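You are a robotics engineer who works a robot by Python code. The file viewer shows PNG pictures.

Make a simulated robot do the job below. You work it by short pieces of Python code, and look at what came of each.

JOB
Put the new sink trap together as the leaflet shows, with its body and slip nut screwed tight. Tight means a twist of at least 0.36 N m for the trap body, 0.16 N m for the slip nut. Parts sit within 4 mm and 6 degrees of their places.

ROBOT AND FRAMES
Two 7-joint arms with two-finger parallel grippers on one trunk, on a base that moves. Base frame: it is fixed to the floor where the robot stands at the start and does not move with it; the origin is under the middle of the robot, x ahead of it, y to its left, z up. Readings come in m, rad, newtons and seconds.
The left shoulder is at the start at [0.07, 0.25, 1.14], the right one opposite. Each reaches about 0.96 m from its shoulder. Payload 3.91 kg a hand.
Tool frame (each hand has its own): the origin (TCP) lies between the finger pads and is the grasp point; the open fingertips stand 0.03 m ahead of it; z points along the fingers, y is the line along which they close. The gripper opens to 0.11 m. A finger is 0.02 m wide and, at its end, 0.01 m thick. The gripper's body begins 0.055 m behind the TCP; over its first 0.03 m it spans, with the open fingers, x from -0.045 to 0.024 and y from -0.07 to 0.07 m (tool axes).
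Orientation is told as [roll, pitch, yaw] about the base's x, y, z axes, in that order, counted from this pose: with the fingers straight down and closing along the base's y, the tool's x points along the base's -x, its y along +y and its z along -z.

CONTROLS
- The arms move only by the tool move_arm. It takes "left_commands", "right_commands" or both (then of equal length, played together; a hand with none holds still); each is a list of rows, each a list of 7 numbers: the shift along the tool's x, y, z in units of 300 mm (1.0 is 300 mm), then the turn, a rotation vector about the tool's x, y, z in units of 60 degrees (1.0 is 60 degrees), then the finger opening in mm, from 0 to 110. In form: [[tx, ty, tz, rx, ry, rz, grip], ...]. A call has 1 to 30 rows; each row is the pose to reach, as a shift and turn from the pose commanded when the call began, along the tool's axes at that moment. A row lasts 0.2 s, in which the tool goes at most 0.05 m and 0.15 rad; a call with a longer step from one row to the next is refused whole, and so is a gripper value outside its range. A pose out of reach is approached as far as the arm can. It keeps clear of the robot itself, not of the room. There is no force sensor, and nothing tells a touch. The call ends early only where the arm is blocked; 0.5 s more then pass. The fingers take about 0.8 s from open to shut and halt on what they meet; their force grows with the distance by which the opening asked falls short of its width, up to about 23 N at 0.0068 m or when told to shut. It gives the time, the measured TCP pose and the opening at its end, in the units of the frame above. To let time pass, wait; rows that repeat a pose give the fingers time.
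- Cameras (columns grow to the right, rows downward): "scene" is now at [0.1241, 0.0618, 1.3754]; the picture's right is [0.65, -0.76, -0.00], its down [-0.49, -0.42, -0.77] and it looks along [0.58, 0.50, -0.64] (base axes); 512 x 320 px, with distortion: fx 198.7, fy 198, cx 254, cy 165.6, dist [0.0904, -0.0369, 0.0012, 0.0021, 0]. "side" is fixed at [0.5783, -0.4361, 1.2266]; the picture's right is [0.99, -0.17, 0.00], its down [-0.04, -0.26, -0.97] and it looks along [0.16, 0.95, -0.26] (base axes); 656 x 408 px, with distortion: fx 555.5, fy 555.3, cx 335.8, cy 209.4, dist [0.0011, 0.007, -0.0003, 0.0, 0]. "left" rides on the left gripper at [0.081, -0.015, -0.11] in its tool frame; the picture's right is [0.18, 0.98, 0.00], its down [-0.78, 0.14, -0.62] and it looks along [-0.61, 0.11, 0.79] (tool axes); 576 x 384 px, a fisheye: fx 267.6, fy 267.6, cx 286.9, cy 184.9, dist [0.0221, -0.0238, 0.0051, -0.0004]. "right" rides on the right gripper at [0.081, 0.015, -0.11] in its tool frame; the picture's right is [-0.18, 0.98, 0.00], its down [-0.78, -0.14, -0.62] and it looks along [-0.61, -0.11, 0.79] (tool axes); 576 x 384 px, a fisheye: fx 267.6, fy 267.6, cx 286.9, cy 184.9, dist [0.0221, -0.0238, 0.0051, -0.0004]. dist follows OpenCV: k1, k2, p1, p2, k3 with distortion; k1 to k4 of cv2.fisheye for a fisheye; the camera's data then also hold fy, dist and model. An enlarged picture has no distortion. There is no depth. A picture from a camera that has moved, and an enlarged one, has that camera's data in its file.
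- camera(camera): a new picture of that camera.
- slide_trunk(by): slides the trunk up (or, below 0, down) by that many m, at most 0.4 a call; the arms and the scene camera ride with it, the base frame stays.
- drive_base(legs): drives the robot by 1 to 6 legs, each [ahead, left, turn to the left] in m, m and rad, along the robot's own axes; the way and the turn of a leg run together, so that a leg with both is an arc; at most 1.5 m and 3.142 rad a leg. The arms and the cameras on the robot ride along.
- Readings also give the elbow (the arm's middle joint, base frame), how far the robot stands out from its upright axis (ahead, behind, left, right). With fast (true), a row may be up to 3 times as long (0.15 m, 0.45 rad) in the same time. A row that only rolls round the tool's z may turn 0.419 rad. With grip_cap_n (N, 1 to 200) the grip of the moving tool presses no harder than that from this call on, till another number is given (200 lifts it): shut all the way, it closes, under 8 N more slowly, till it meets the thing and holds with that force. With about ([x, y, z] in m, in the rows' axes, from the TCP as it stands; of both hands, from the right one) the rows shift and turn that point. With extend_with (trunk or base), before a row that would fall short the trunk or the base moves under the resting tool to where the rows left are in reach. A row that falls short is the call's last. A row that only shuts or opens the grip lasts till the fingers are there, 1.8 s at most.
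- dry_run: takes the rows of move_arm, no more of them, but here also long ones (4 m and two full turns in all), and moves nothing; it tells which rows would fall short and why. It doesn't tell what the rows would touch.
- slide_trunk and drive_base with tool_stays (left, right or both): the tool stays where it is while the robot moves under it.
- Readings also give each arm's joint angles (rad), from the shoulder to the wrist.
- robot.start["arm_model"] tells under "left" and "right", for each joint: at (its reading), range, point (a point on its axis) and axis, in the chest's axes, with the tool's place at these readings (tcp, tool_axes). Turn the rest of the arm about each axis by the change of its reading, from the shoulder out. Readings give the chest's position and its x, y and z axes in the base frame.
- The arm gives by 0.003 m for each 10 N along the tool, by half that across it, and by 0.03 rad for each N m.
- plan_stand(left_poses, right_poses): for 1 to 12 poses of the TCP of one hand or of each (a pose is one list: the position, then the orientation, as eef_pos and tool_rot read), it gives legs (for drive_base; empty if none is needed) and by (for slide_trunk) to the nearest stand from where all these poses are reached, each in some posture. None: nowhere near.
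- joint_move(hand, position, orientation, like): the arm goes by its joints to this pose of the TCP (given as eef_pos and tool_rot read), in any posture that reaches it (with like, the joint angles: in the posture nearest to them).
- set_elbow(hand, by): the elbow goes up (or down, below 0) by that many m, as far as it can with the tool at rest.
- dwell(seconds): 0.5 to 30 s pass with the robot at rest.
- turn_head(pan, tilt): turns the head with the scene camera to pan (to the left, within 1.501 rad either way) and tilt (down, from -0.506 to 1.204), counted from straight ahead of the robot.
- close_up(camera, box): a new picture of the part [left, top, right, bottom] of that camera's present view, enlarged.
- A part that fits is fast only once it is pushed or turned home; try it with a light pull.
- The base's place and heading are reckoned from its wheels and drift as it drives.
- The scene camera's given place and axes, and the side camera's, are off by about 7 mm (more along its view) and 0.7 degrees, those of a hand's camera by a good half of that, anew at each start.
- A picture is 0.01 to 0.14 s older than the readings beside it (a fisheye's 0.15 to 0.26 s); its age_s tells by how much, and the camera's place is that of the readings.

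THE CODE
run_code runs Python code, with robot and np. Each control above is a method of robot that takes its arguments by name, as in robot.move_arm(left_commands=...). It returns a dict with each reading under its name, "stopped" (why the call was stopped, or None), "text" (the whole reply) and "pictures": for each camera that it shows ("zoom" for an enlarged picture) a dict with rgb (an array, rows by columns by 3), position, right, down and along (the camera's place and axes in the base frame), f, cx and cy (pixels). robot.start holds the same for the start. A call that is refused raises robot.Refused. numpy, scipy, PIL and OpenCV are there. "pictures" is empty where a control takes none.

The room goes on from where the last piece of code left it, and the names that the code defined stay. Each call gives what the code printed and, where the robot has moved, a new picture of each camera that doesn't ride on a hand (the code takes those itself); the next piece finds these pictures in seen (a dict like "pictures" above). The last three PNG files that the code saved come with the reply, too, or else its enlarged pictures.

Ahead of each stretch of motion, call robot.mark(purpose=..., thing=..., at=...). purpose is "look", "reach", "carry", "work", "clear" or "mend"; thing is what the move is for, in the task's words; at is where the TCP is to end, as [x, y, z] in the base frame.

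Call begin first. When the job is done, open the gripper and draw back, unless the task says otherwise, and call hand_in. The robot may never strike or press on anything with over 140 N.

Request:
begin()

```text
The code runs in /workdir/runs/start0.
clock: 0.0
left_eef_pos: [0.3989, 0.52, 1.1202]
left_tool_rot: [-0.004, 0.001, -0.001]
left_grip_width: 0.1101
left_joint angles: [0.091, 1.578, 0.394, 1.984, 1.784, -2.005, 0.463]
left_elbow: [0.0867, 0.6491, 1.1521]
right_eef_pos: [0.5387, 0.0349, 1.1055]
right_tool_rot: [-0.001, 0.003, -0.001]
right_grip_width: 0.1101
right_joint angles: [1.62, 0.187, -1.218, 1.597, -1.513, 1.929, -1.714]
right_elbow: [0.4647, -0.3088, 1.1663]
trunk travel left (down, up): [-0.575, 0.365]
robot x, y, heading: [0.0011, 0.0002, 0.006]
stands out: [0.584, 0.29, 0.721, 0.377]
chest position: [0.0041, 0.0027, 1.1393]
chest axes: [[1.0, 0.0, -0.0033], [0.0, 1.0, -0.0019], [0.0033, 0.0019, 1.0]]
head pan, tilt: [0.705, 0.696]
at 0 s; pictures: scene, side
```

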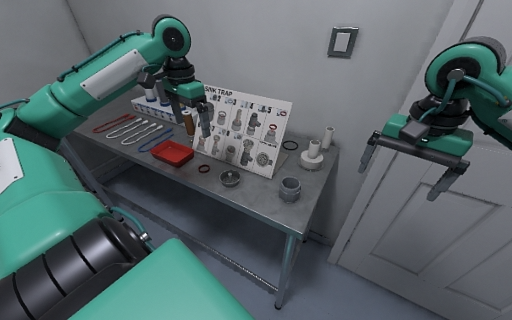

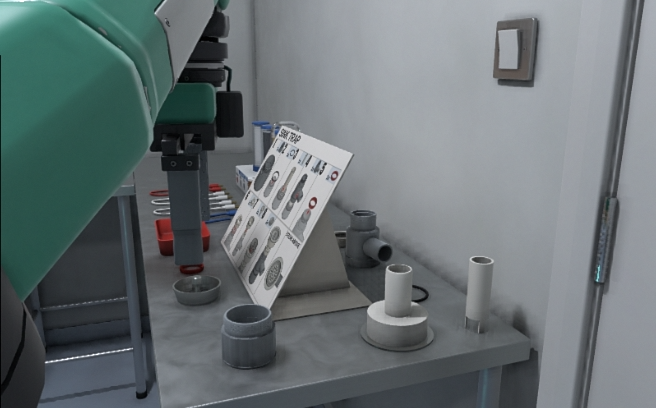

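```python
from PIL import Image
print(robot.start.keys())
print(robot.start['arm_model'])
def save(p,name):
    Image.fromarray(p['rgb']).save(name)
r=robot.close_up(camera='scene',box=[185,80,300,185]); save(r['pictures']['zoom'],'a.png')
r=robot.close_up(camera='scene',box=[185,115,345,215]); save(r['pictures']['zoom'],'b.png')
r=robot.close_up(camera='side',box=[205,115,375,320]); save(r['pictures']['zoom'],'c.png')
print(r['text'])
```

```text
dict_keys(['stopped', 'text', 'clock', 'left_eef_pos', 'left_tool_rot', 'left_grip_width', 'left_joint angles', 'left_elbow', 'right_eef_pos', 'right_tool_rot', 'right_grip_width', 'right_joint angles', 'right_elbow', 'trunk travel left (down, up)', 'robot x, y, heading', 'stands out', 'chest position', 'chest axes', 'head pan, tilt', 'pictures', 'arm_model'])
{'left': {'at': [0.09023, 1.57795, 0.39375, 1.98496, 1.78442, -2.00591, 0.46199], 'range': [[-1.15192, 2.96706], [-0.40143, 2.56563], [-2.56563, 2.56563], [0.03491, 2.51327], [-2.86234, 2.86234], [-2.00713, 2.00713], [-3.00197, 3.00197]], 'point': [[0.0663, 0.1722, 0.0009], [0.0663, 0.2478, 0.001], [0.0662, 0.3678, 0.0021], [0.0837, 0.6477, 0.014], [0.1866, 0.6179, 0.0683], [0.3902, 0.5159, 0.1752], [0.3905, 0.516, 0.1202]], 'axis': [[0.0, -1.0, -0.0019], [0.9956, -0.0002, 0.0933], [0.0007, -1.0, -0.0091], [0.4682, 0.0083, -0.8836], [-0.8092, 0.4057, -0.4249], [-0.4461, -0.895, -0.0049], [-0.0056, -0.0027, 1.0]], 'slides': [False, False, False, False, False, False, False], 'tcp': [0.3913, 0.5164, -0.0148], 'tool_axes': [[-1.0, 0.0004, -0.0056], [0.0004, 1.0, 0.0027], [0.0056, 0.0027, -1.0]]}, 'right': {'at': [1.61932, 0.18692, -1.21859, 1.59628, -1.5125, 1.92911, -1.71339], 'range': [[-1.15192, 2.96706], [-0.40143, 2.56563], [-2.56563, 2.56563], [0.03491, 2.51327], [-2.86234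, 2.86234], [-2.00713, 2.00713], [-3.00197, 3.00197]], 'point': [[0.0663, -0.1766, 0.0002], [0.0663, -0.2522, 0.0001], [0.184, -0.2745, 0.0061], [0.4619, -0.3082, 0.0274], [0.4972, -0.2018, 0.0705], [0.5302, 0.0312, 0.1595], [0.5305, 0.0314, 0.1045]], 'axis': [[0.0, -1.0, -0.0019], [0.0518, 0.0019, -0.9987], [0.9813, -0.186, 0.0505], [-0.1126, -0.3408, 0.9334], [0.1313, 0.926, 0.3539], [-0.9898, 0.1423, -0.005], [0.0055, 0.0027, -1.0]], 'slides': [False, False, False, False, False, False, False], 'tcp': [0.5312, 0.0317, -0.0305], 'tool_axes': [[-1.0, 0.0001, -0.0055], [0.0001, 1.0, 0.0027], [0.0055, 0.0027, -1.0]]}}
2.01 times; it has an f, cx and cy of its own
at 0 s; pictures: a.png, b.png, c.png
```

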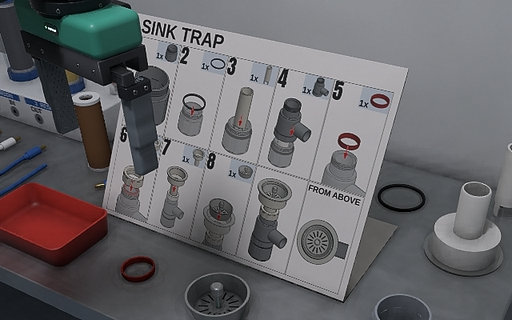

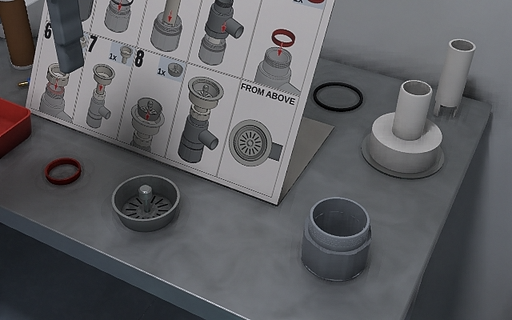

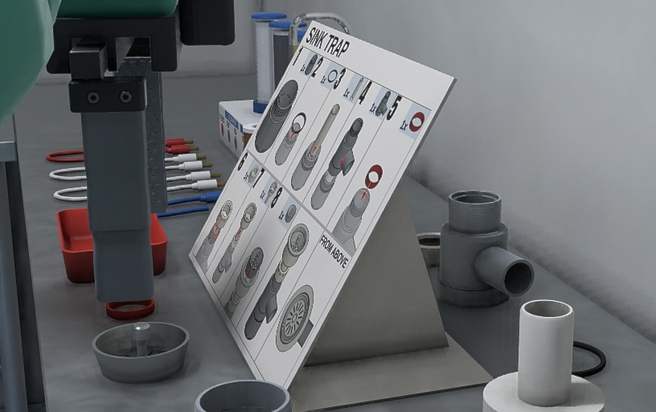

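```python
import cv2
def zoom(cam,box,name=None,scale=1):
    p=robot.close_up(camera=cam,box=box)['pictures']['zoom']
    if name:
        im=Image.fromarray(p['rgb'])
        if scale!=1: im=im.resize((int(im.width*scale),int(im.height*scale)),Image.BICUBIC)
        im.save(name)
    return p
zoom('scene',[205,90,265,140],'a.png',2)
zoom('scene',[240,92,300,145],'b.png',2)
p=zoom('scene',[192,125,277,180],'c.png',2)
print({k:v for k,v in p.items() if k!='rgb'},p['rgb'].shape)
```

```text
{'position': array([0.1241, 0.0618, 1.3754]), 'right': array([ 6.475e-01, -7.621e-01, -6.000e-04]), 'down': array([-0.491 , -0.4165, -0.7651]), 'along': array([ 0.5828,  0.4957, -0.6439]), 'f': 1156.2, 'cx': 368.4, 'cy': 236.1, 'age_s': 0.031} (320, 512, 3)
at 0 s; pictures: a.png, b.png, c.png
```

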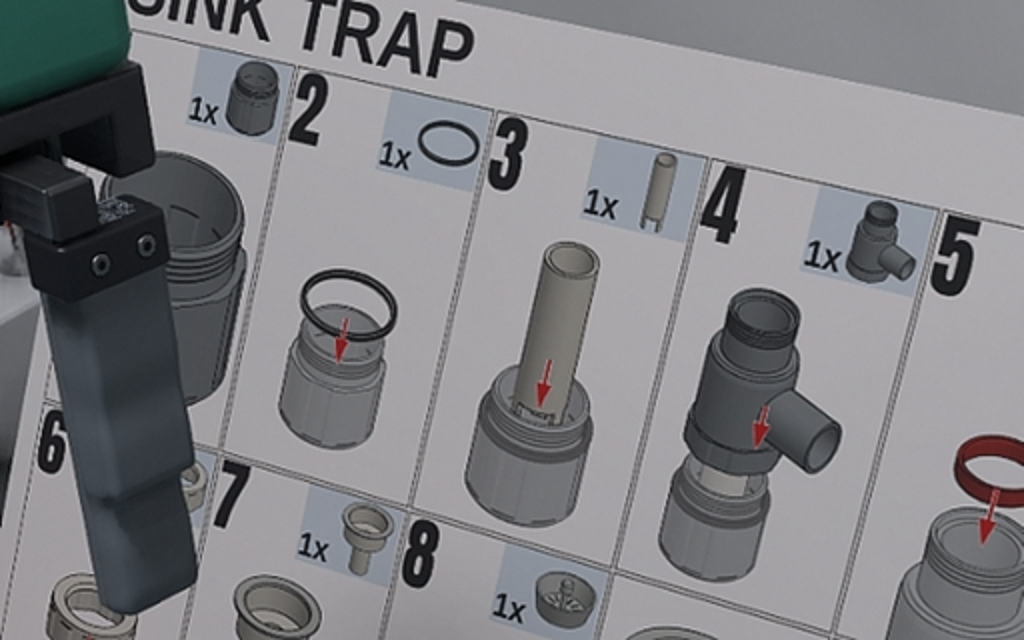

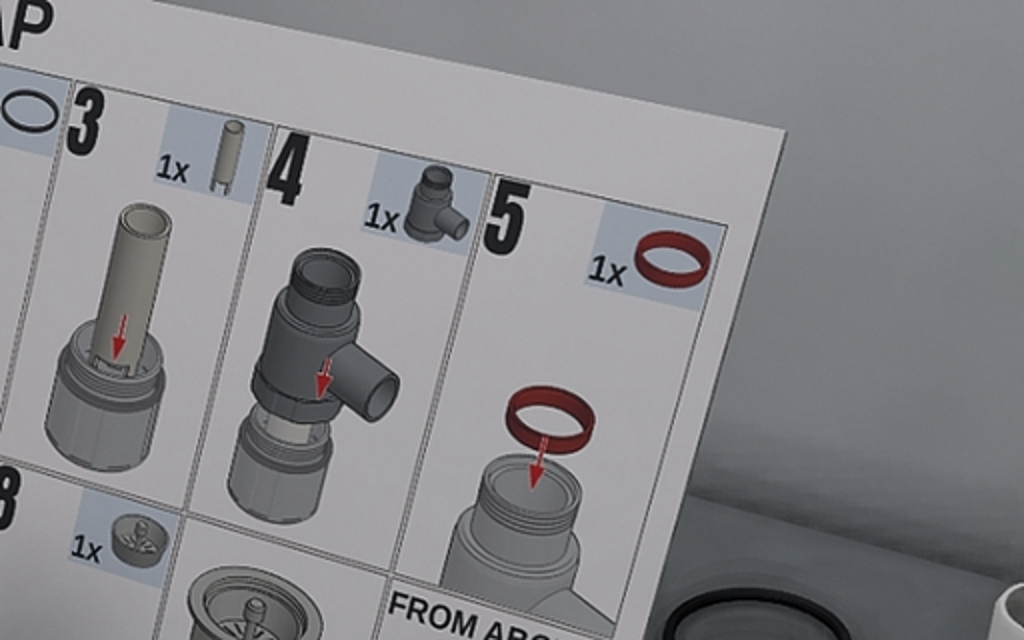

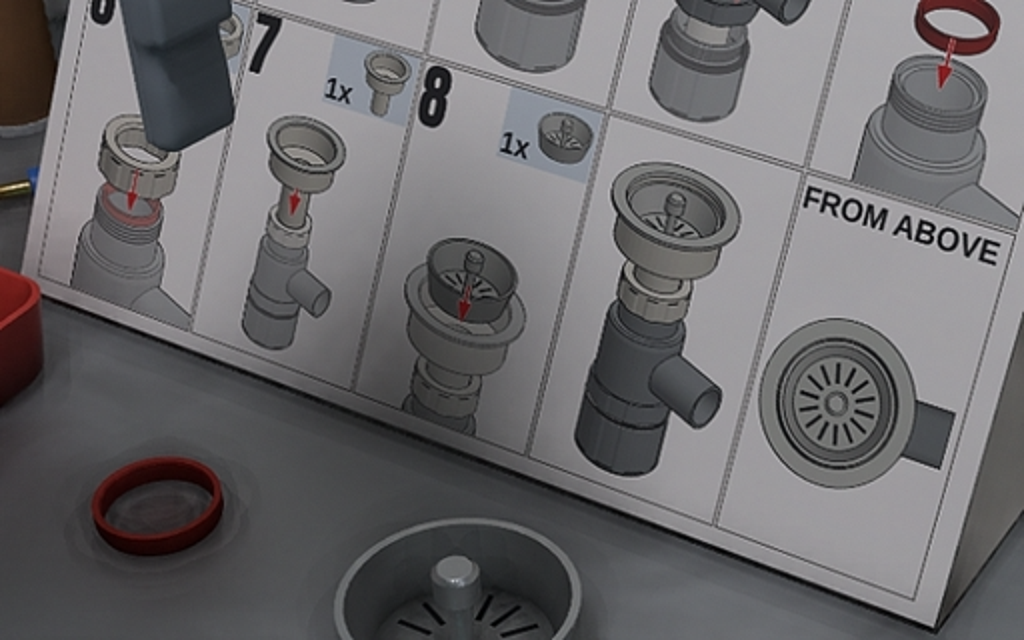

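```python
Z={}
Z['s_body']=zoom('side',[310,195,420,285],'a.png',1.5)
Z['s_drain']=zoom('side',[345,245,515,360],'b.png',1.5)
Z['s_cup']=zoom('side',[160,255,300,375],'c.png',1.5)
for k,p in Z.items(): print(k,{k:v for k,v in p.items() if k!='rgb'},p['rgb'].shape)
```

```text
s_body {'position': array([ 0.5783, -0.4361,  1.2266]), 'right': array([ 0.9858, -0.1682,  0.    ]), 'down': array([-0.0435, -0.2552, -0.9659]), 'along': array([ 0.1624,  0.9521, -0.2589]), 'f': 2539.9, 'cx': 194.4, 'cy': 65.7, 'age_s': 0.096} (412, 656, 3)
s_drain {'position': array([ 0.5783, -0.4361,  1.2266]), 'right': array([ 0.9858, -0.1682,  0.    ]), 'down': array([-0.0435, -0.2552, -0.9659]), 'along': array([ 0.1624,  0.9521, -0.2589]), 'f': 1988.3, 'cx': -9.2, 'cy': -127.7, 'age_s': 0.096} (412, 656, 3)
s_cup {'position': array([ 0.5783, -0.4361,  1.2266]), 'right': array([ 0.9858, -0.1682,  0.    ]), 'down': array([-0.0435, -0.2552, -0.9659]), 'along': array([ 0.1624,  0.9521, -0.2589]), 'f': 1904.0, 'cx': 690.6, 'cy': -156.4, 'age_s': 0.096} (412, 656, 3)
at 0 s; pictures: a.png, b.png, c.png
```

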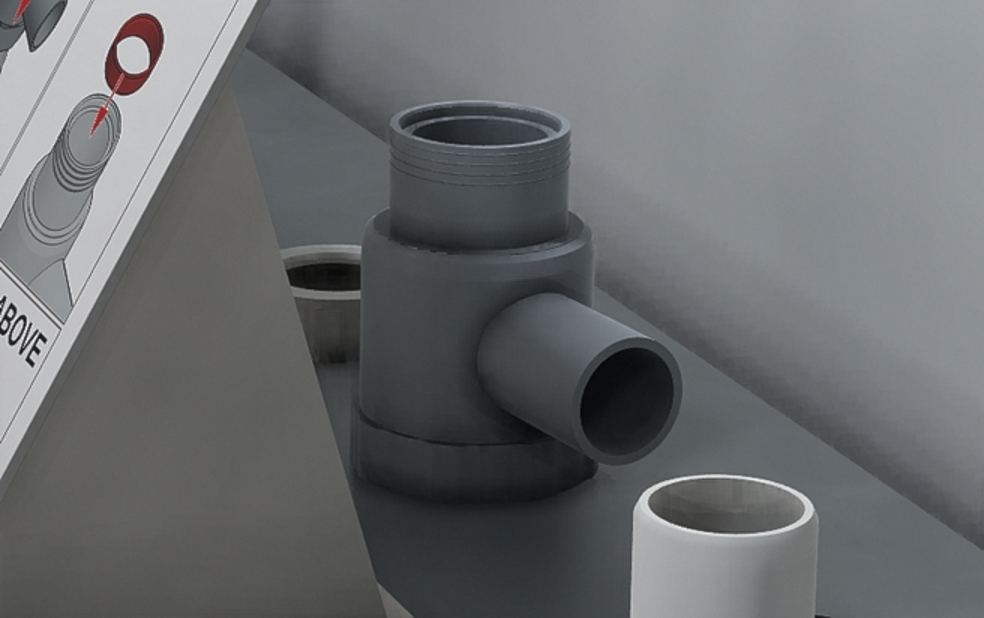

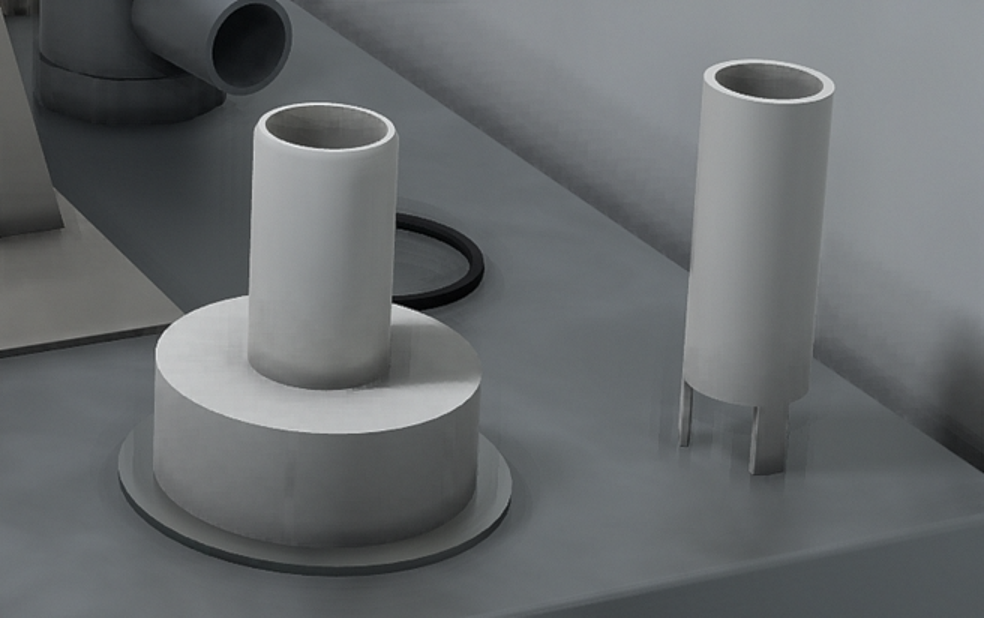

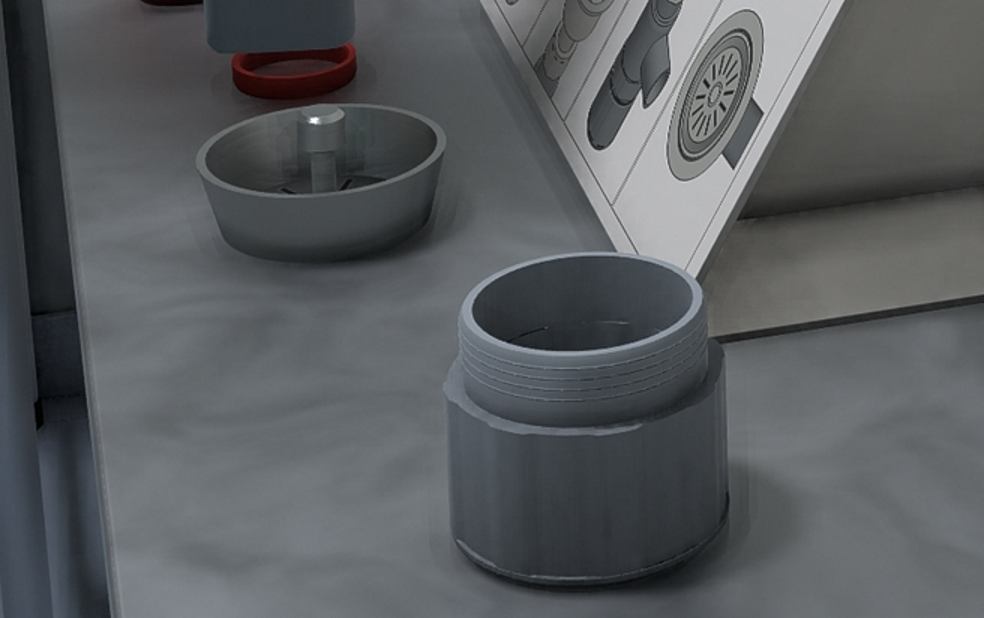

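```python
L0=robot.camera(camera='left')['pictures']['left']; R0=robot.camera(camera='right')['pictures']['right']
Image.fromarray(L0['rgb']).resize((1152,768),Image.BICUBIC).save('a.png')
Image.fromarray(R0['rgb']).resize((1152,768),Image.BICUBIC).save('b.png')
print({k:v for k,v in L0.items() if k!='rgb'})
print({k:v for k,v in R0.items() if k!='rgb'})
Z['c_parts']=zoom('scene',[265,115,345,210],'c.png',2)
print({k:v for k,v in Z['c_parts'].items() if k!='rgb'})
```

```text
{'position': array([0.3167, 0.5068, 1.231 ]), 'right': array([-0.177 ,  0.9842, -0.0021]), 'down': array([0.7757, 0.1409, 0.6151]), 'along': array([ 0.6057,  0.1072, -0.7884]), 'f': 267.6, 'cx': 286.9, 'cy': 184.9, 'fy': 267.6, 'dist': array([ 0.0221, -0.0238,  0.0051, -0.0004]), 'model': 'fisheye', 'age_s': 0.188}
{'position': array([0.4569, 0.0515, 1.2154]), 'right': array([1.789e-01, 9.839e-01, 3.000e-04]), 'down': array([ 0.7761, -0.1413,  0.6145]), 'along': array([ 0.6046, -0.1098, -0.7889]), 'f': 267.6, 'cx': 286.9, 'cy': 184.9, 'fy': 267.6, 'dist': array([ 0.0221, -0.0238,  0.0051, -0.0004]), 'model': 'fisheye', 'age_s': 0.246}
{'position': array([0.1241, 0.0618, 1.3754]), 'right': array([ 6.475e-01, -7.621e-01, -6.000e-04]), 'down': array([-0.491 , -0.4165, -0.7651]), 'along': array([ 0.5828,  0.4957, -0.6439]), 'f': 670.6, 'cx': 86.8, 'cy': 170.4, 'age_s': 0.031}
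at 0 s; pictures: a.png, b.png, c.png
```

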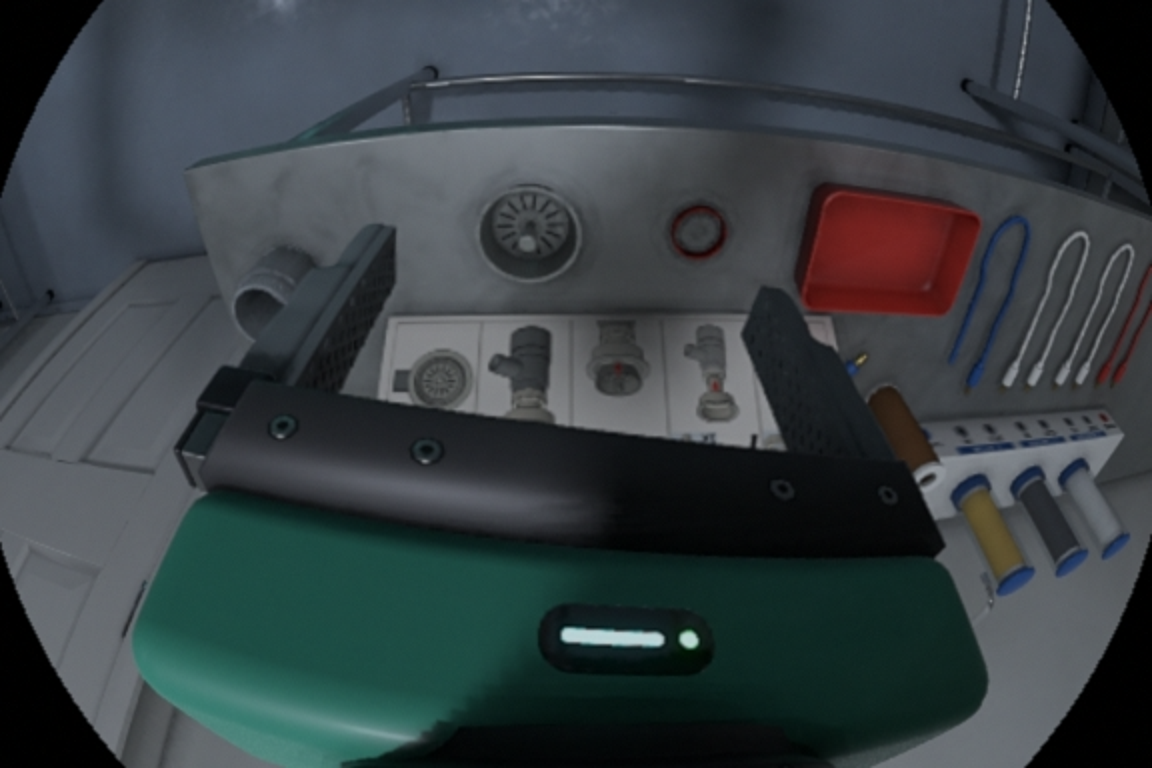

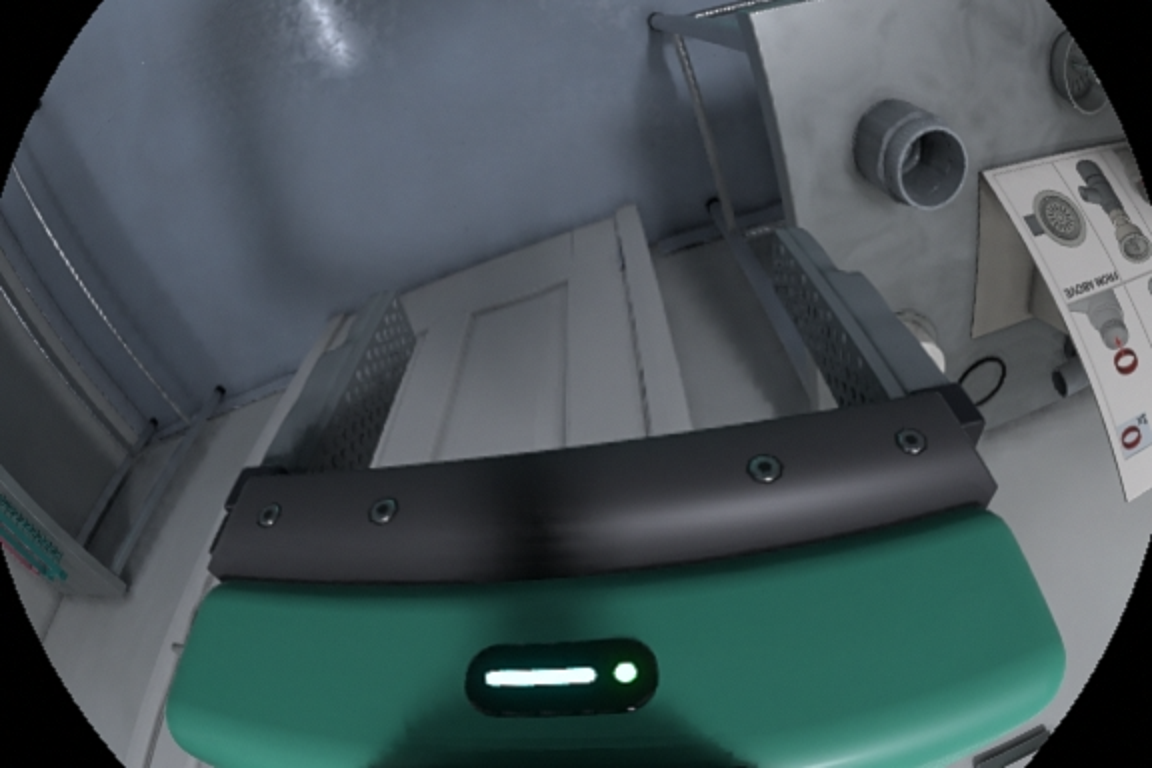

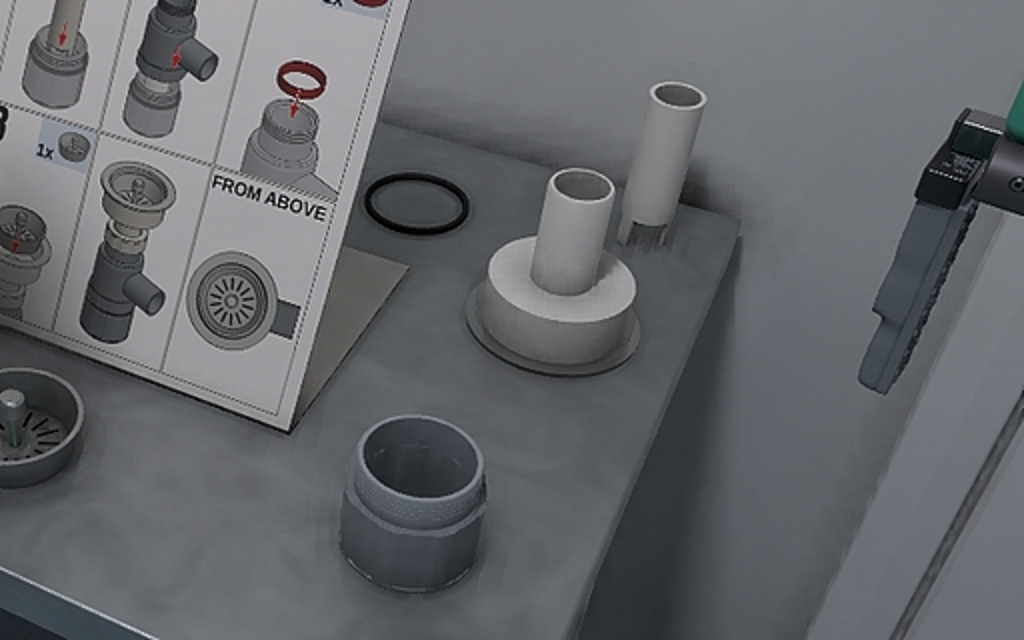

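```python
from scipy.spatial.transform import Rotation as Rot
from scipy.optimize import least_squares
np.set_printoptions(precision=4,suppress=True,linewidth=160)
def camR(p): return np.array([p['right'],p['down'],p['along']]).T
def ray(p,u,v):
    fy=p.get('fy',p['f'])
    K=np.array([[p['f'],0,p['cx']],[0,fy,p['cy']],[0,0,1.]])
    pt=np.array([[[u,v]]],float)
    if p.get('model')=='fisheye': x,y=cv2.fisheye.undistortPoints(pt,K,np.array(p['dist'],float))[0,0]
    elif 'dist' in p: x,y=cv2.undistortPoints(pt,K,np.array(p['dist'],float))[0,0]
    else: x,y=(u-p['cx'])/p['f'],(v-p['cy'])/fy
    d=camR(p)@np.array([x,y,1.]); return np.array(p['position'],float),d/np.linalg.norm(d)
def proj(p,X):
    X=np.atleast_2d(np.array(X,float)); c=(X-p['position'])@camR(p)
    fy=p.get('fy',p['f'])
    K=np.array([[p['f'],0,p['cx']],[0,fy,p['cy']],[0,0,1.]])
    if p.get('model')=='fisheye': uv=cv2.fisheye.projectPoints(c.reshape(-1,1,3),np.zeros(3),np.zeros(3),K,np.array(p['dist'],float))[0][:,0]
    elif 'dist' in p: uv=cv2.projectPoints(c,np.zeros(3),np.zeros(3),K,np.array(p['dist'],float))[0][:,0]
    else: uv=np.c_[c[:,0]/c[:,2]*p['f']+p['cx'],c[:,1]/c[:,2]*fy+p['cy']]
    return uv
def tri(obs):
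    A=np.zeros((3,3));b=np.zeros(3);rs=[]
    for p,u,v in obs:
        o,d=ray(p,u,v);M=np.eye(3)-np.outer(d,d);A+=M;b+=M@o;rs.append((o,M))
    X=np.linalg.solve(A,b)
    return X,[round(float(np.linalg.norm(M@(X-o))),4) for o,M in rs]
def onz(p,u,v,z):
    o,d=ray(p,u,v);return o+d*(z-o[2])/d[2]
def S(p,u,v,s): return (p,(u+.5)/s-.5,(v+.5)/s-.5)
c=Z['c_parts']
print('cup top',tri([S(c,421,456,2),S(Z['s_cup'],582,305,1.5),S(R0,933,168,2)]))
print('cup top',tri([S(c,421,456,2),S(Z['s_cup'],582,305,1.5)]))
print('drain top',tri([S(c,582,185,2),S(Z['s_drain'],326,126,1.5)]))
print('tube top',tri([S(c,678,95,2),S(Z['s_drain'],769,81,1.5)]))
print('strainer knob',tri([S(c,12,398,2),S(Z['s_cup'],322,114,1.5),S(L0,527,243,2)]))
print('leaflet corner',tri([S(c,291,432,2),S(R0,981,171,2)]))
print('base corner',tri([S(c,409,266,2),S(R0,971,337,2),S(Z['s_drain'],187,316,1.5)]))
```

```text
cup top (array([0.576 , 0.2838, 0.8878]), [0.0028, 0.0023, 0.0041])
cup top (array([0.5769, 0.2811, 0.8873]), [0.001, 0.001])
drain top (array([0.802 , 0.3149, 0.9264]), [0.0004, 0.0004])
tube top (array([0.9317, 0.3138, 0.932 ]), [0.0004, 0.0004])
strainer knob (array([0.4913, 0.499 , 0.8594]), [0.0029, 0.0013, 0.0029])
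leaflet corner (array([0.593 , 0.3734, 0.8407]), [0.0032, 0.0032])
base corner (array([0.7879, 0.4184, 0.8247]), [0.0029, 0.004, 0.0014])
at 0 s; pictures: none, as the robot has not moved
```

```python
sc=robot.start['pictures']['scene']; sd=robot.start['pictures']['side']
print({k:v for k,v in sc.items() if k!='rgb'})
def circ_fit(obs,x0,fixz=None):
    # obs: list of (p,[(u,v)...]) points on one horizontal circle
    def res(x):
        z=fixz if fixz is not None else x[3]
        out=[]
        for p,pts in obs:
            th=np.linspace(0,2*np.pi,721)
            uv=proj(p,np.c_[x[0]+x[2]*np.cos(th),x[1]+x[2]*np.sin(th),z+0*th])
            for q in pts: out.append(np.min(np.linalg.norm(uv-q,axis=1))/p['f']*1000)
        return out
    r=least_squares(res,x0[:3] if fixz is not None else x0,diff_step=1e-3)
    return r.x,np.round(np.sqrt(np.mean(r.fun**2)),2)
def SS(p,pts,s): return (p,[((u+.5)/s-.5,(v+.5)/s-.5) for u,v in pts])
print('flange',circ_fit([SS(c,[(465,318),(642,330),(565,376),(490,354),(620,364)],2),SS(Z['s_drain'],[(118,470),(513,490),(330,576),(200,548),(450,552)],1.5)],[0.8,0.315,0.05,0.82]))
print('oring',circ_fit([SS(c,[(364,200),(469,207),(416,173),(416,235)],2),SS(Z['s_drain'],[(485,266),(400,212),(400,308)],1.5)],[0.85,0.45,0.035,0.82]))
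print('cup top',circ_fit([SS(c,[(356,455),(486,462),(420,415),(422,501)],2),SS(Z['s_cup'],[(461,309),(704,298),(585,252),(580,359)],1.5)],[0.577,0.28,0.033,0.887]))
print('cup bot',circ_fit([SS(c,[(341,545),(410,591),(474,562)],2),SS(Z['s_cup'],[(456,548),(590,590),(726,530)],1.5)],[0.577,0.28,0.038,0.82]))
for nm,pt in dict(tblFR=(742,220),back=(385,125),front1=(0,568),front2=(160,640),right=(590,620)).items(): print(nm,onz(*S(c,*pt,2),0.823))
print('tbl corner L0',onz(*S(L0,187,168,2),0.823),onz(*S(L0,600,126,2),0.823),onz(*S(R0,752,14,2),0.823))
print('washer',onz(*S(L0,698,231,2),0.827),onz(*S(Z['s_cup'],294,67,1.5),0.829))
print('body',onz(*S(Z['s_body'],475,465,1.5),0.823))
print('nut',onz(*S(Z['s_body'],345,340,1.5),0.823))
```

```text
{'position': array([0.1241, 0.0618, 1.3754]), 'right': array([ 0.6475, -0.7621, -0.0006]), 'down': array([-0.491 , -0.4165, -0.7651]), 'along': array([ 0.5828,  0.4957, -0.6439]), 'f': 198.7, 'cx': 254.0, 'cy': 165.6, 'fy': 198.0, 'dist': array([ 0.0904, -0.0369,  0.0012,  0.0021,  0.    ]), 'model': 'radial', 'age_s': 0.031}
flange (array([0.8019, 0.3144, 0.0564, 0.821 ]), np.float64(0.85))
oring (array([0.859 , 0.4548, 0.039 , 0.8225]), np.float64(1.08))
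cup top (array([0.5772, 0.2814, 0.0325, 0.8874]), np.float64(0.96))
cup bot (array([0.5775, 0.2811, 0.037 , 0.8231]), np.float64(1.64))
tblFR [0.9901 0.2642 0.823 ]
back [0.9346 0.5319 0.823 ]
front1 [0.4212 0.4364 0.823 ]
front2 [0.4407 0.3406 0.823 ]
right [0.5929 0.1807 0.823 ]
tbl corner L0 [0.464  0.1759 0.823 ] [0.3979 0.5401 0.823 ] [0.4702 0.175  0.823 ]
washer [0.4661 0.636  0.827 ] [0.4699 0.6316 0.829 ]
body [0.8142 0.6189 0.823 ]
nut [0.797  0.7412 0.823 ]
at 0 s; pictures: none, as the robot has not moved
```

```python
Z['c_leaf']=zoom('scene',[180,75,340,185],'a.png',2)
Z['s_leaf']=zoom('side',[205,110,385,330],'b.png',1.5)
Z['s_left']=zoom('side',[230,105,330,205],'c.png',1.5)
```

```text
at 0 s; pictures: a.png, b.png, c.png
```

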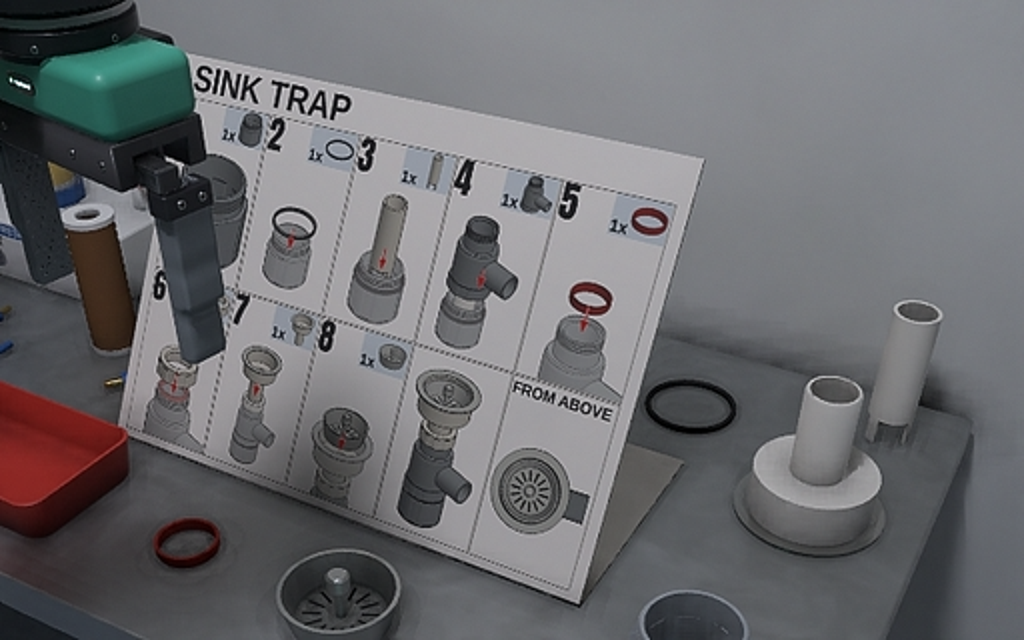

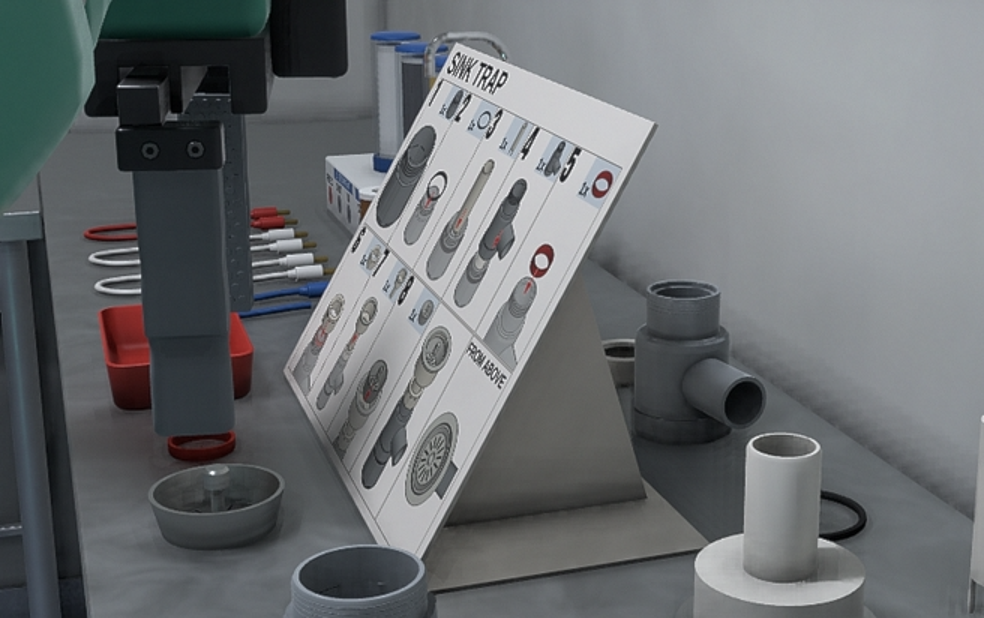

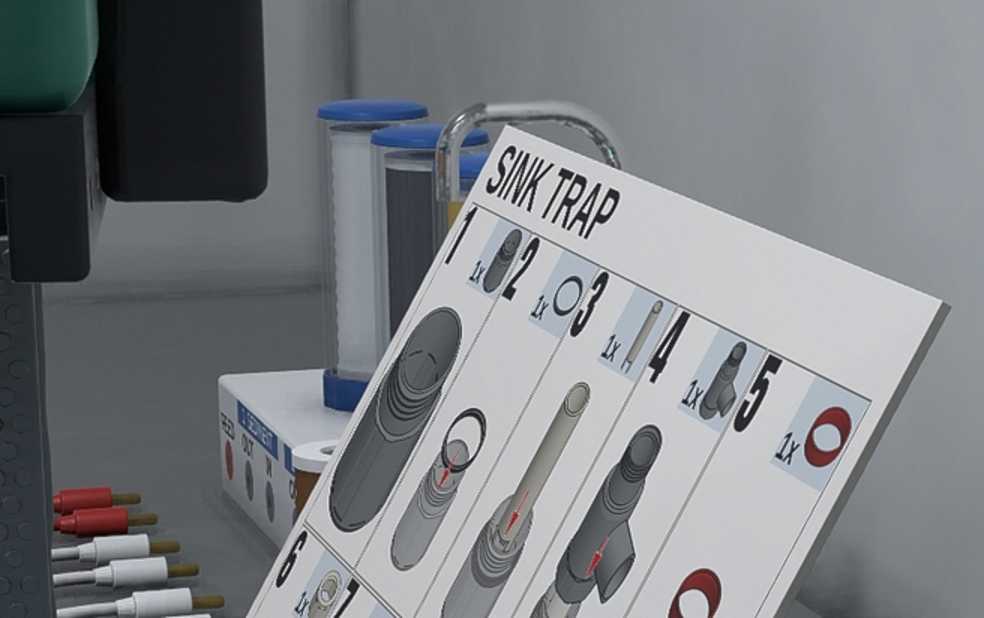

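```python
cl,sl=Z['c_leaf'],Z['s_leaf']
TR=tri([S(cl,703,158,2),S(sl,654,122,1.5),S(R0,1126,500,2)]);print('TR',TR)
TR=tri([S(cl,703,158,2),S(sl,654,122,1.5)]);print('TR',TR)
BL=tri([S(cl,116,432,2),S(sl,283,371,1.5)]);print('BL',BL)
BR=onz(*S(cl,580,601,2),0.826);print('BR',BR)
print('BL0',onz(*S(L0,832,316,2),0.826),'BR0',onz(*S(L0,388,316,2),0.826),onz(*S(R0,981,171,2),0.826))
TL=BL[0]+TR[0]-BR;print('TL',TL,proj(sl,TL)*1.5)
TH=np.radians(10.2);O=np.array([0.467,0.175,0]);U=np.array([np.cos(TH),np.sin(TH),0]);V=np.array([-np.sin(TH),np.cos(TH),0])
def T(X): X=np.array(X,float); return np.array([(X-O)@U,(X-O)@V,X[2]])
def W(u,v,z): return O+u*U+v*V+np.array([0,0,z])
for n,X in dict(TR=TR[0],BL=BL[0],BR=BR,TL=TL).items(): print(n,T(X))
# rectified leaflet
ex=BR-BL[0];ey=BR-TR[0];print(np.linalg.norm(ex),np.linalg.norm(ey),ex@ey/np.linalg.norm(ex)/np.linalg.norm(ey))
def rect(x0,x1,y0,y1,name,n=1000):
    cs=[TL+a*ex+b*ey for a in (x0,x1) for b in (y0,y1)]
    uv=proj(sc,cs);box=[int(uv[:,0].min()-2),int(uv[:,1].min()-2),int(uv[:,0].max()+3),int(uv[:,1].max()+3)]
    p=zoom('scene',box)
    w=(x1-x0)*np.linalg.norm(ex);h=(y1-y0)*np.linalg.norm(ey);s=n/max(w,h);Wd,Hh=int(w*s),int(h*s)
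    a,b=np.meshgrid(np.linspace(x0,x1,Wd),np.linspace(y0,y1,Hh))
    uv=proj(p,TL+a.reshape(-1,1)*ex+b.reshape(-1,1)*ey).reshape(Hh,Wd,2).astype('float32')
    im=cv2.remap(p['rgb'],uv[...,0],uv[...,1],cv2.INTER_CUBIC)
    im=np.clip(im.astype(float)*1.5,0,255).astype('uint8')
    Image.fromarray(im).save(name);return im
LF={}
LF[0]=rect(0.58,1.0,0.52,1.0,'a.png');LF[1]=rect(0.18,0.62,0.52,1.0,'b.png');LF[2]=rect(0.18,0.62,0.08,0.56,'c.png')
```

```text
TR (array([0.7484, 0.4118, 1.0858]), [0.0025, 0.0014, 0.003])
TR (array([0.7492, 0.4107, 1.0847]), [0.0013, 0.0013])
BL (array([0.5211, 0.7845, 0.8285]), [0.0016, 0.0016])
BR [0.6052 0.3816 0.826 ]
BL0 [0.5189 0.7929 0.826 ] BR0 [0.5959 0.3809 0.826 ] [0.6004 0.3901 0.826 ]
TL [0.665  0.8136 1.0871] [[449.576   42.3892]]
TR [0.3194 0.182  1.0847]
BL [0.1612 0.5903 0.8285]
BR [0.1726 0.1789 0.826 ]
TL [0.308  0.5935 1.0871]
0.4115765875429756 0.29746833238790765 0.00212467073744142
at 0 s; pictures: a.png, b.png, c.png
```

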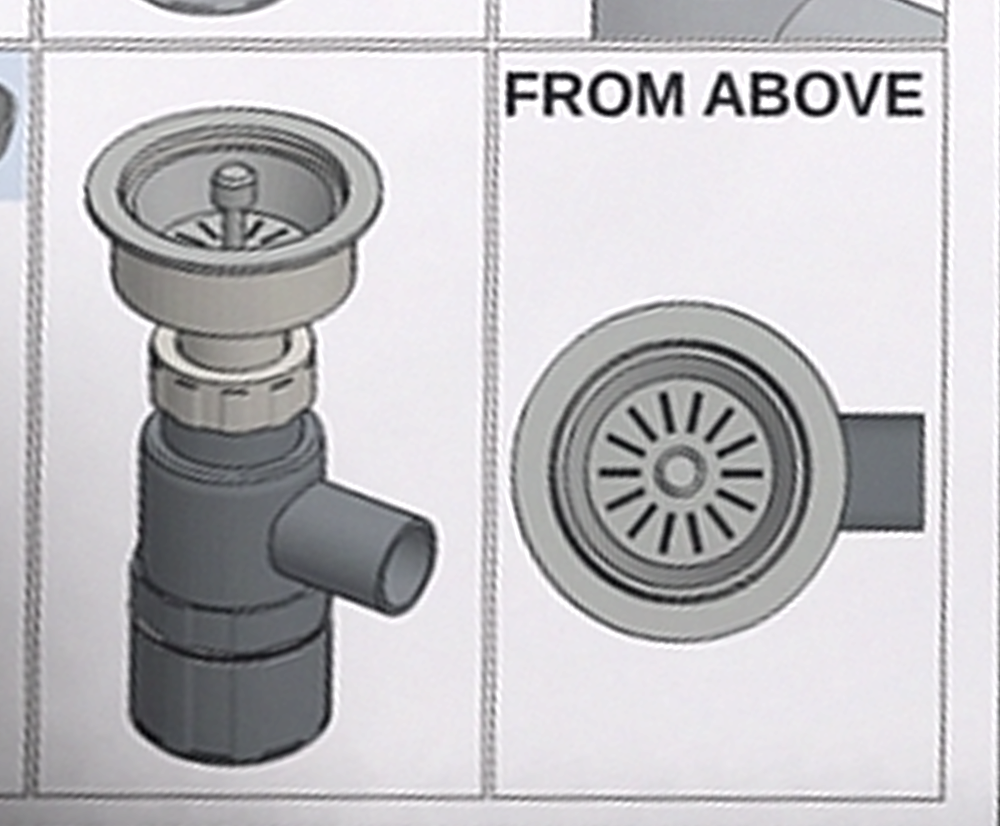

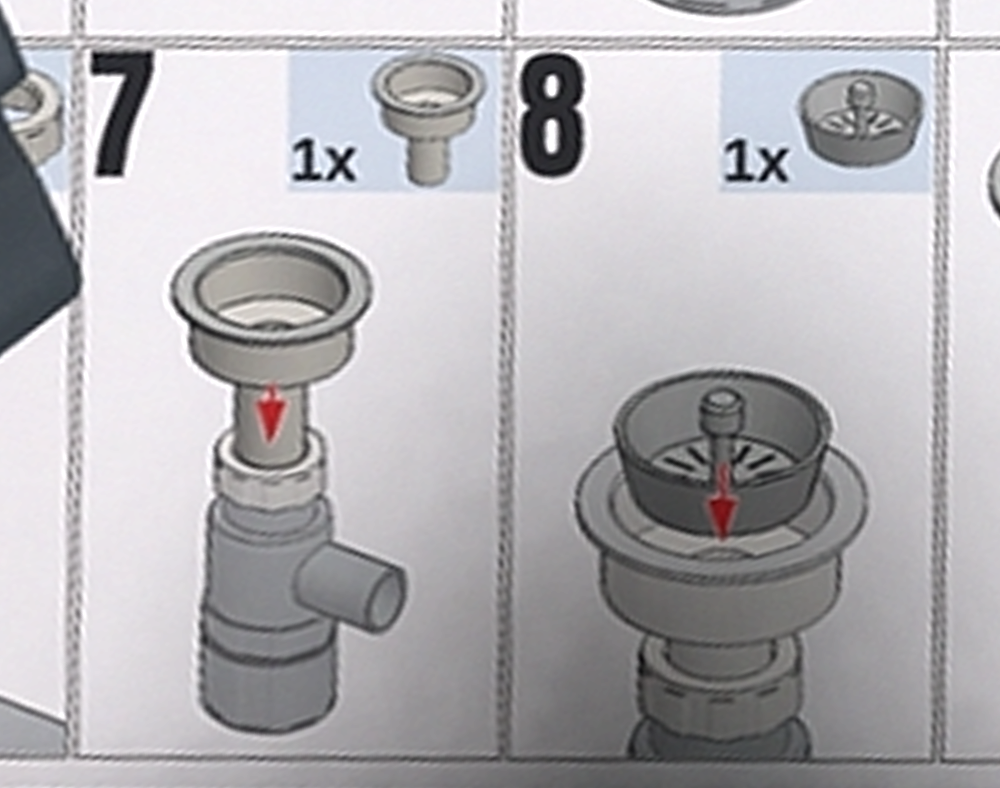

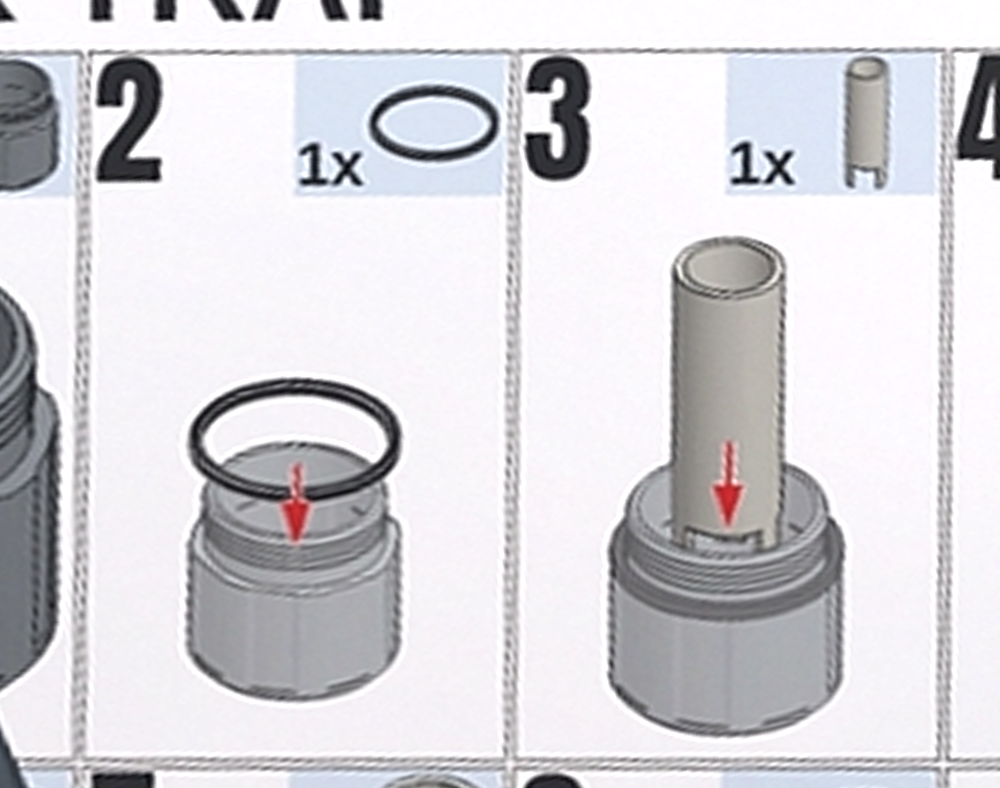

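```python
Z['c_wall']=zoom('scene',[300,0,512,130],'a.png',2)
Z['c_floor']=zoom('scene',[200,170,450,320],'b.png',2)
Z['s_wall']=zoom('side',[440,0,656,408],'c.png',1.5)
print(robot.dry_run(right_commands=[[0.1,0,0,0,0,0,110]])['text'])
```

```text
every row is in reach
at 0 s; pictures: scene, side, a.png, b.png, c.png
```

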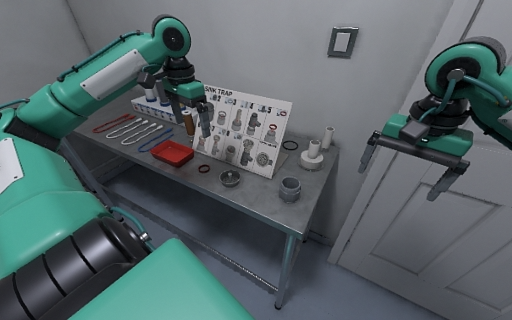

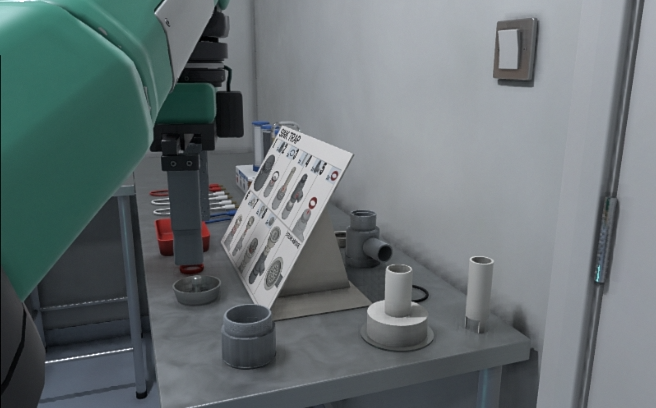

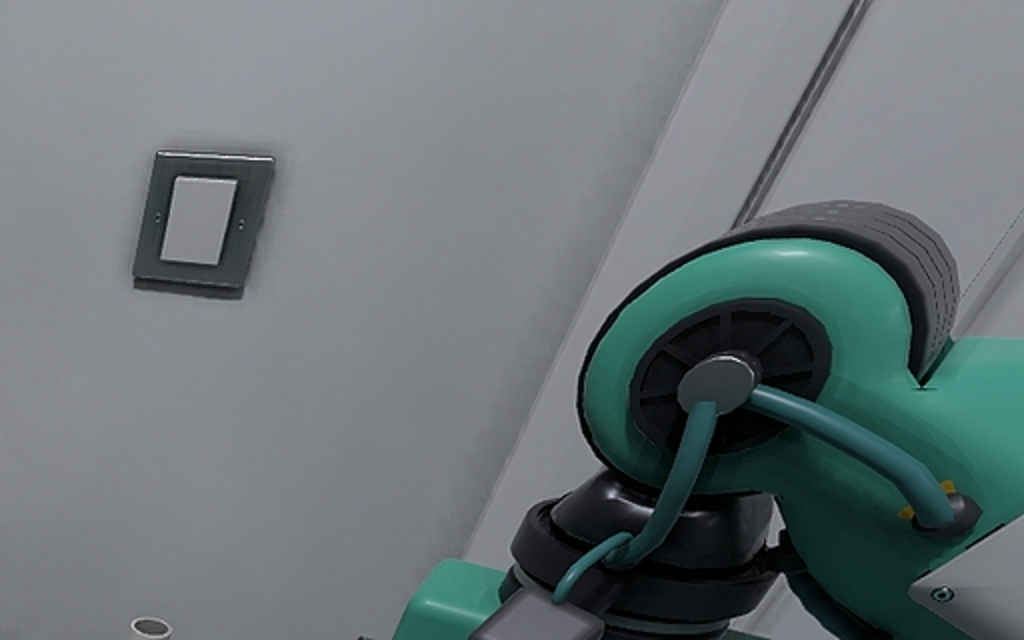

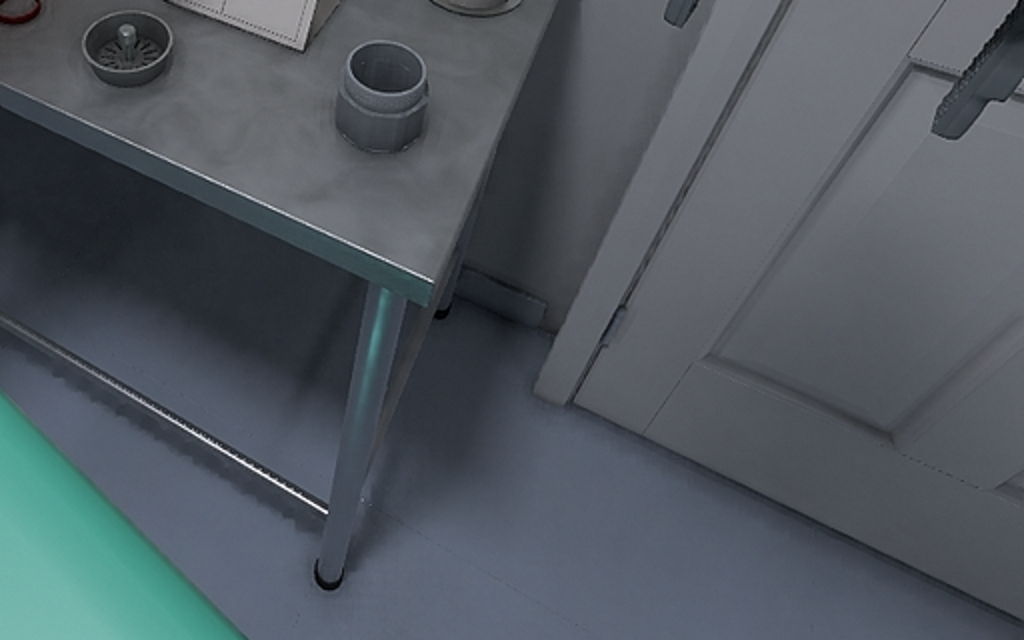

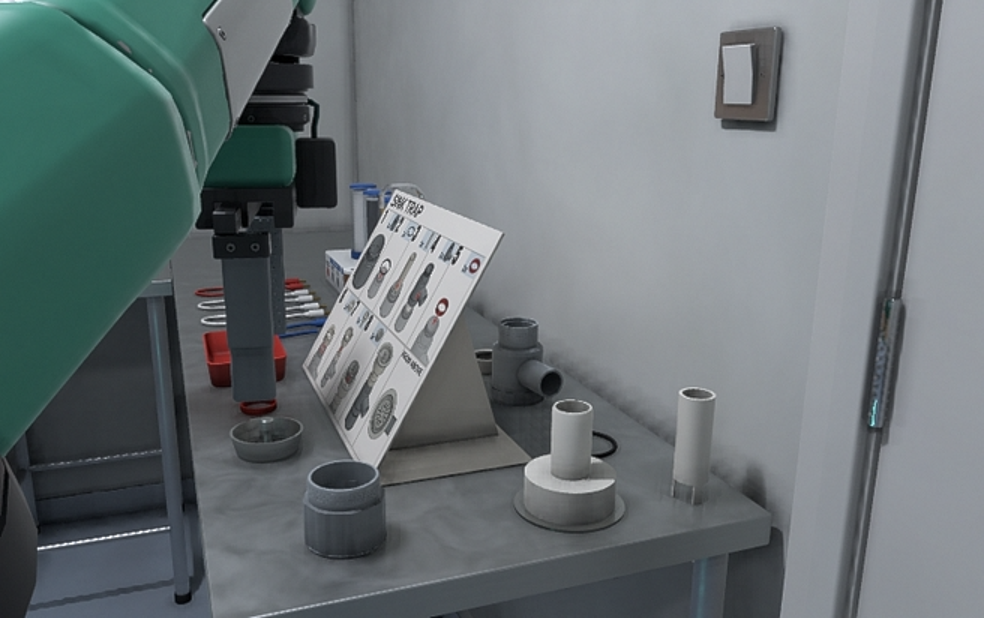

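```python
cw,sw,cf=Z['c_wall'],Z['s_wall'],Z['c_floor']
for n,a,b in [('swTR',(275,157),(778,27)),('swTL',(157,151),(721,32)),('swBR',(243,288),(772,121)),('swBL',(132,274),(714,119))]:
    X,e=tri([S(cw,*a,2),S(sw,*b,1.5)]);print(n,T(X),e)
for n,a in dict(frame=(533,394),frame2=(562,407),door=(1024,625),wallf=(552,334),skirt=(540,326),leg=(328,580),leg2=(441,312)).items(): print(n,T(onz(*S(cf,*a,2),0)))
print('corner',T(onz(*S(cf,434,281,2),0.823)),T(onz(*S(sw,770,513,1.5),0.823)),T(onz(*S(sw,213,617,1.5),0.823)))
AM=robot.start['arm_model']
def fk(hand,q):
    m=AM[hand];R=np.eye(3);t=np.zeros(3);pts=[];axs=[]
    for i in range(7):
        p=R@np.array(m['point'][i])+t;a=R@np.array(m['axis'][i]);a/=np.linalg.norm(a)
        pts.append(p);axs.append(a)
        Ri=Rot.from_rotvec(a*(q[i]-m['at'][i])).as_matrix()
        R=Ri@R;t=Ri@(t-p)+p
    return R@np.array(m['tcp'])+t,R@np.array(m['tool_axes']).T,np.array(pts),np.array(axs)
for h in ('left','right'):
    P,Rt,pts,axs=fk(h,robot.start[h+'_joint angles']);print(P,Rt,np.linalg.norm(pts[3]-pts[1]),np.linalg.norm(pts[5]-pts[3]),np.linalg.norm(P-pts[5]))
```

```text
swTR [0.5495 0.0655 1.283 ] [0.0021, 0.0021]
swTL [0.5456 0.1489 1.283 ] [0.0026, 0.0026]
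swBR [0.5502 0.0632 1.1972] [0.0019, 0.0019]
swBL [0.5453 0.1492 1.1979] [0.0006, 0.0006]
frame [ 0.4352 -0.1531  0.    ]
frame2 [ 0.4377 -0.1985  0.    ]
door [ 0.4565 -0.8015  0.    ]
wallf [ 0.5534 -0.1539 -0.    ]
skirt [ 0.5576 -0.1324  0.    ]
leg [0.0368 0.0234 0.    ]
leg2 [0.4972 0.0231 0.    ]
corner [ 0.0063 -0.0086  0.823 ] [ 0.531  -0.0105  0.823 ] [ 0.0025 -0.0009  0.823 ]
[ 0.3916  0.5166 -0.0144] [[-1.     -0.0016  0.0076]
 [-0.0016  1.      0.0022]
 [-0.0076  0.0022 -1.    ]] 0.40048941327532467 0.3705387026027475 0.1900038420565889
[ 0.5311  0.0317 -0.03  ] [[-1.     -0.001   0.007 ]
 [-0.001   1.      0.0032]
 [-0.007   0.0032 -1.    ]] 0.4004755281776129 0.3705504834954834 0.1900032894376681
at 0 s; pictures: none, as the robot has not moved
```

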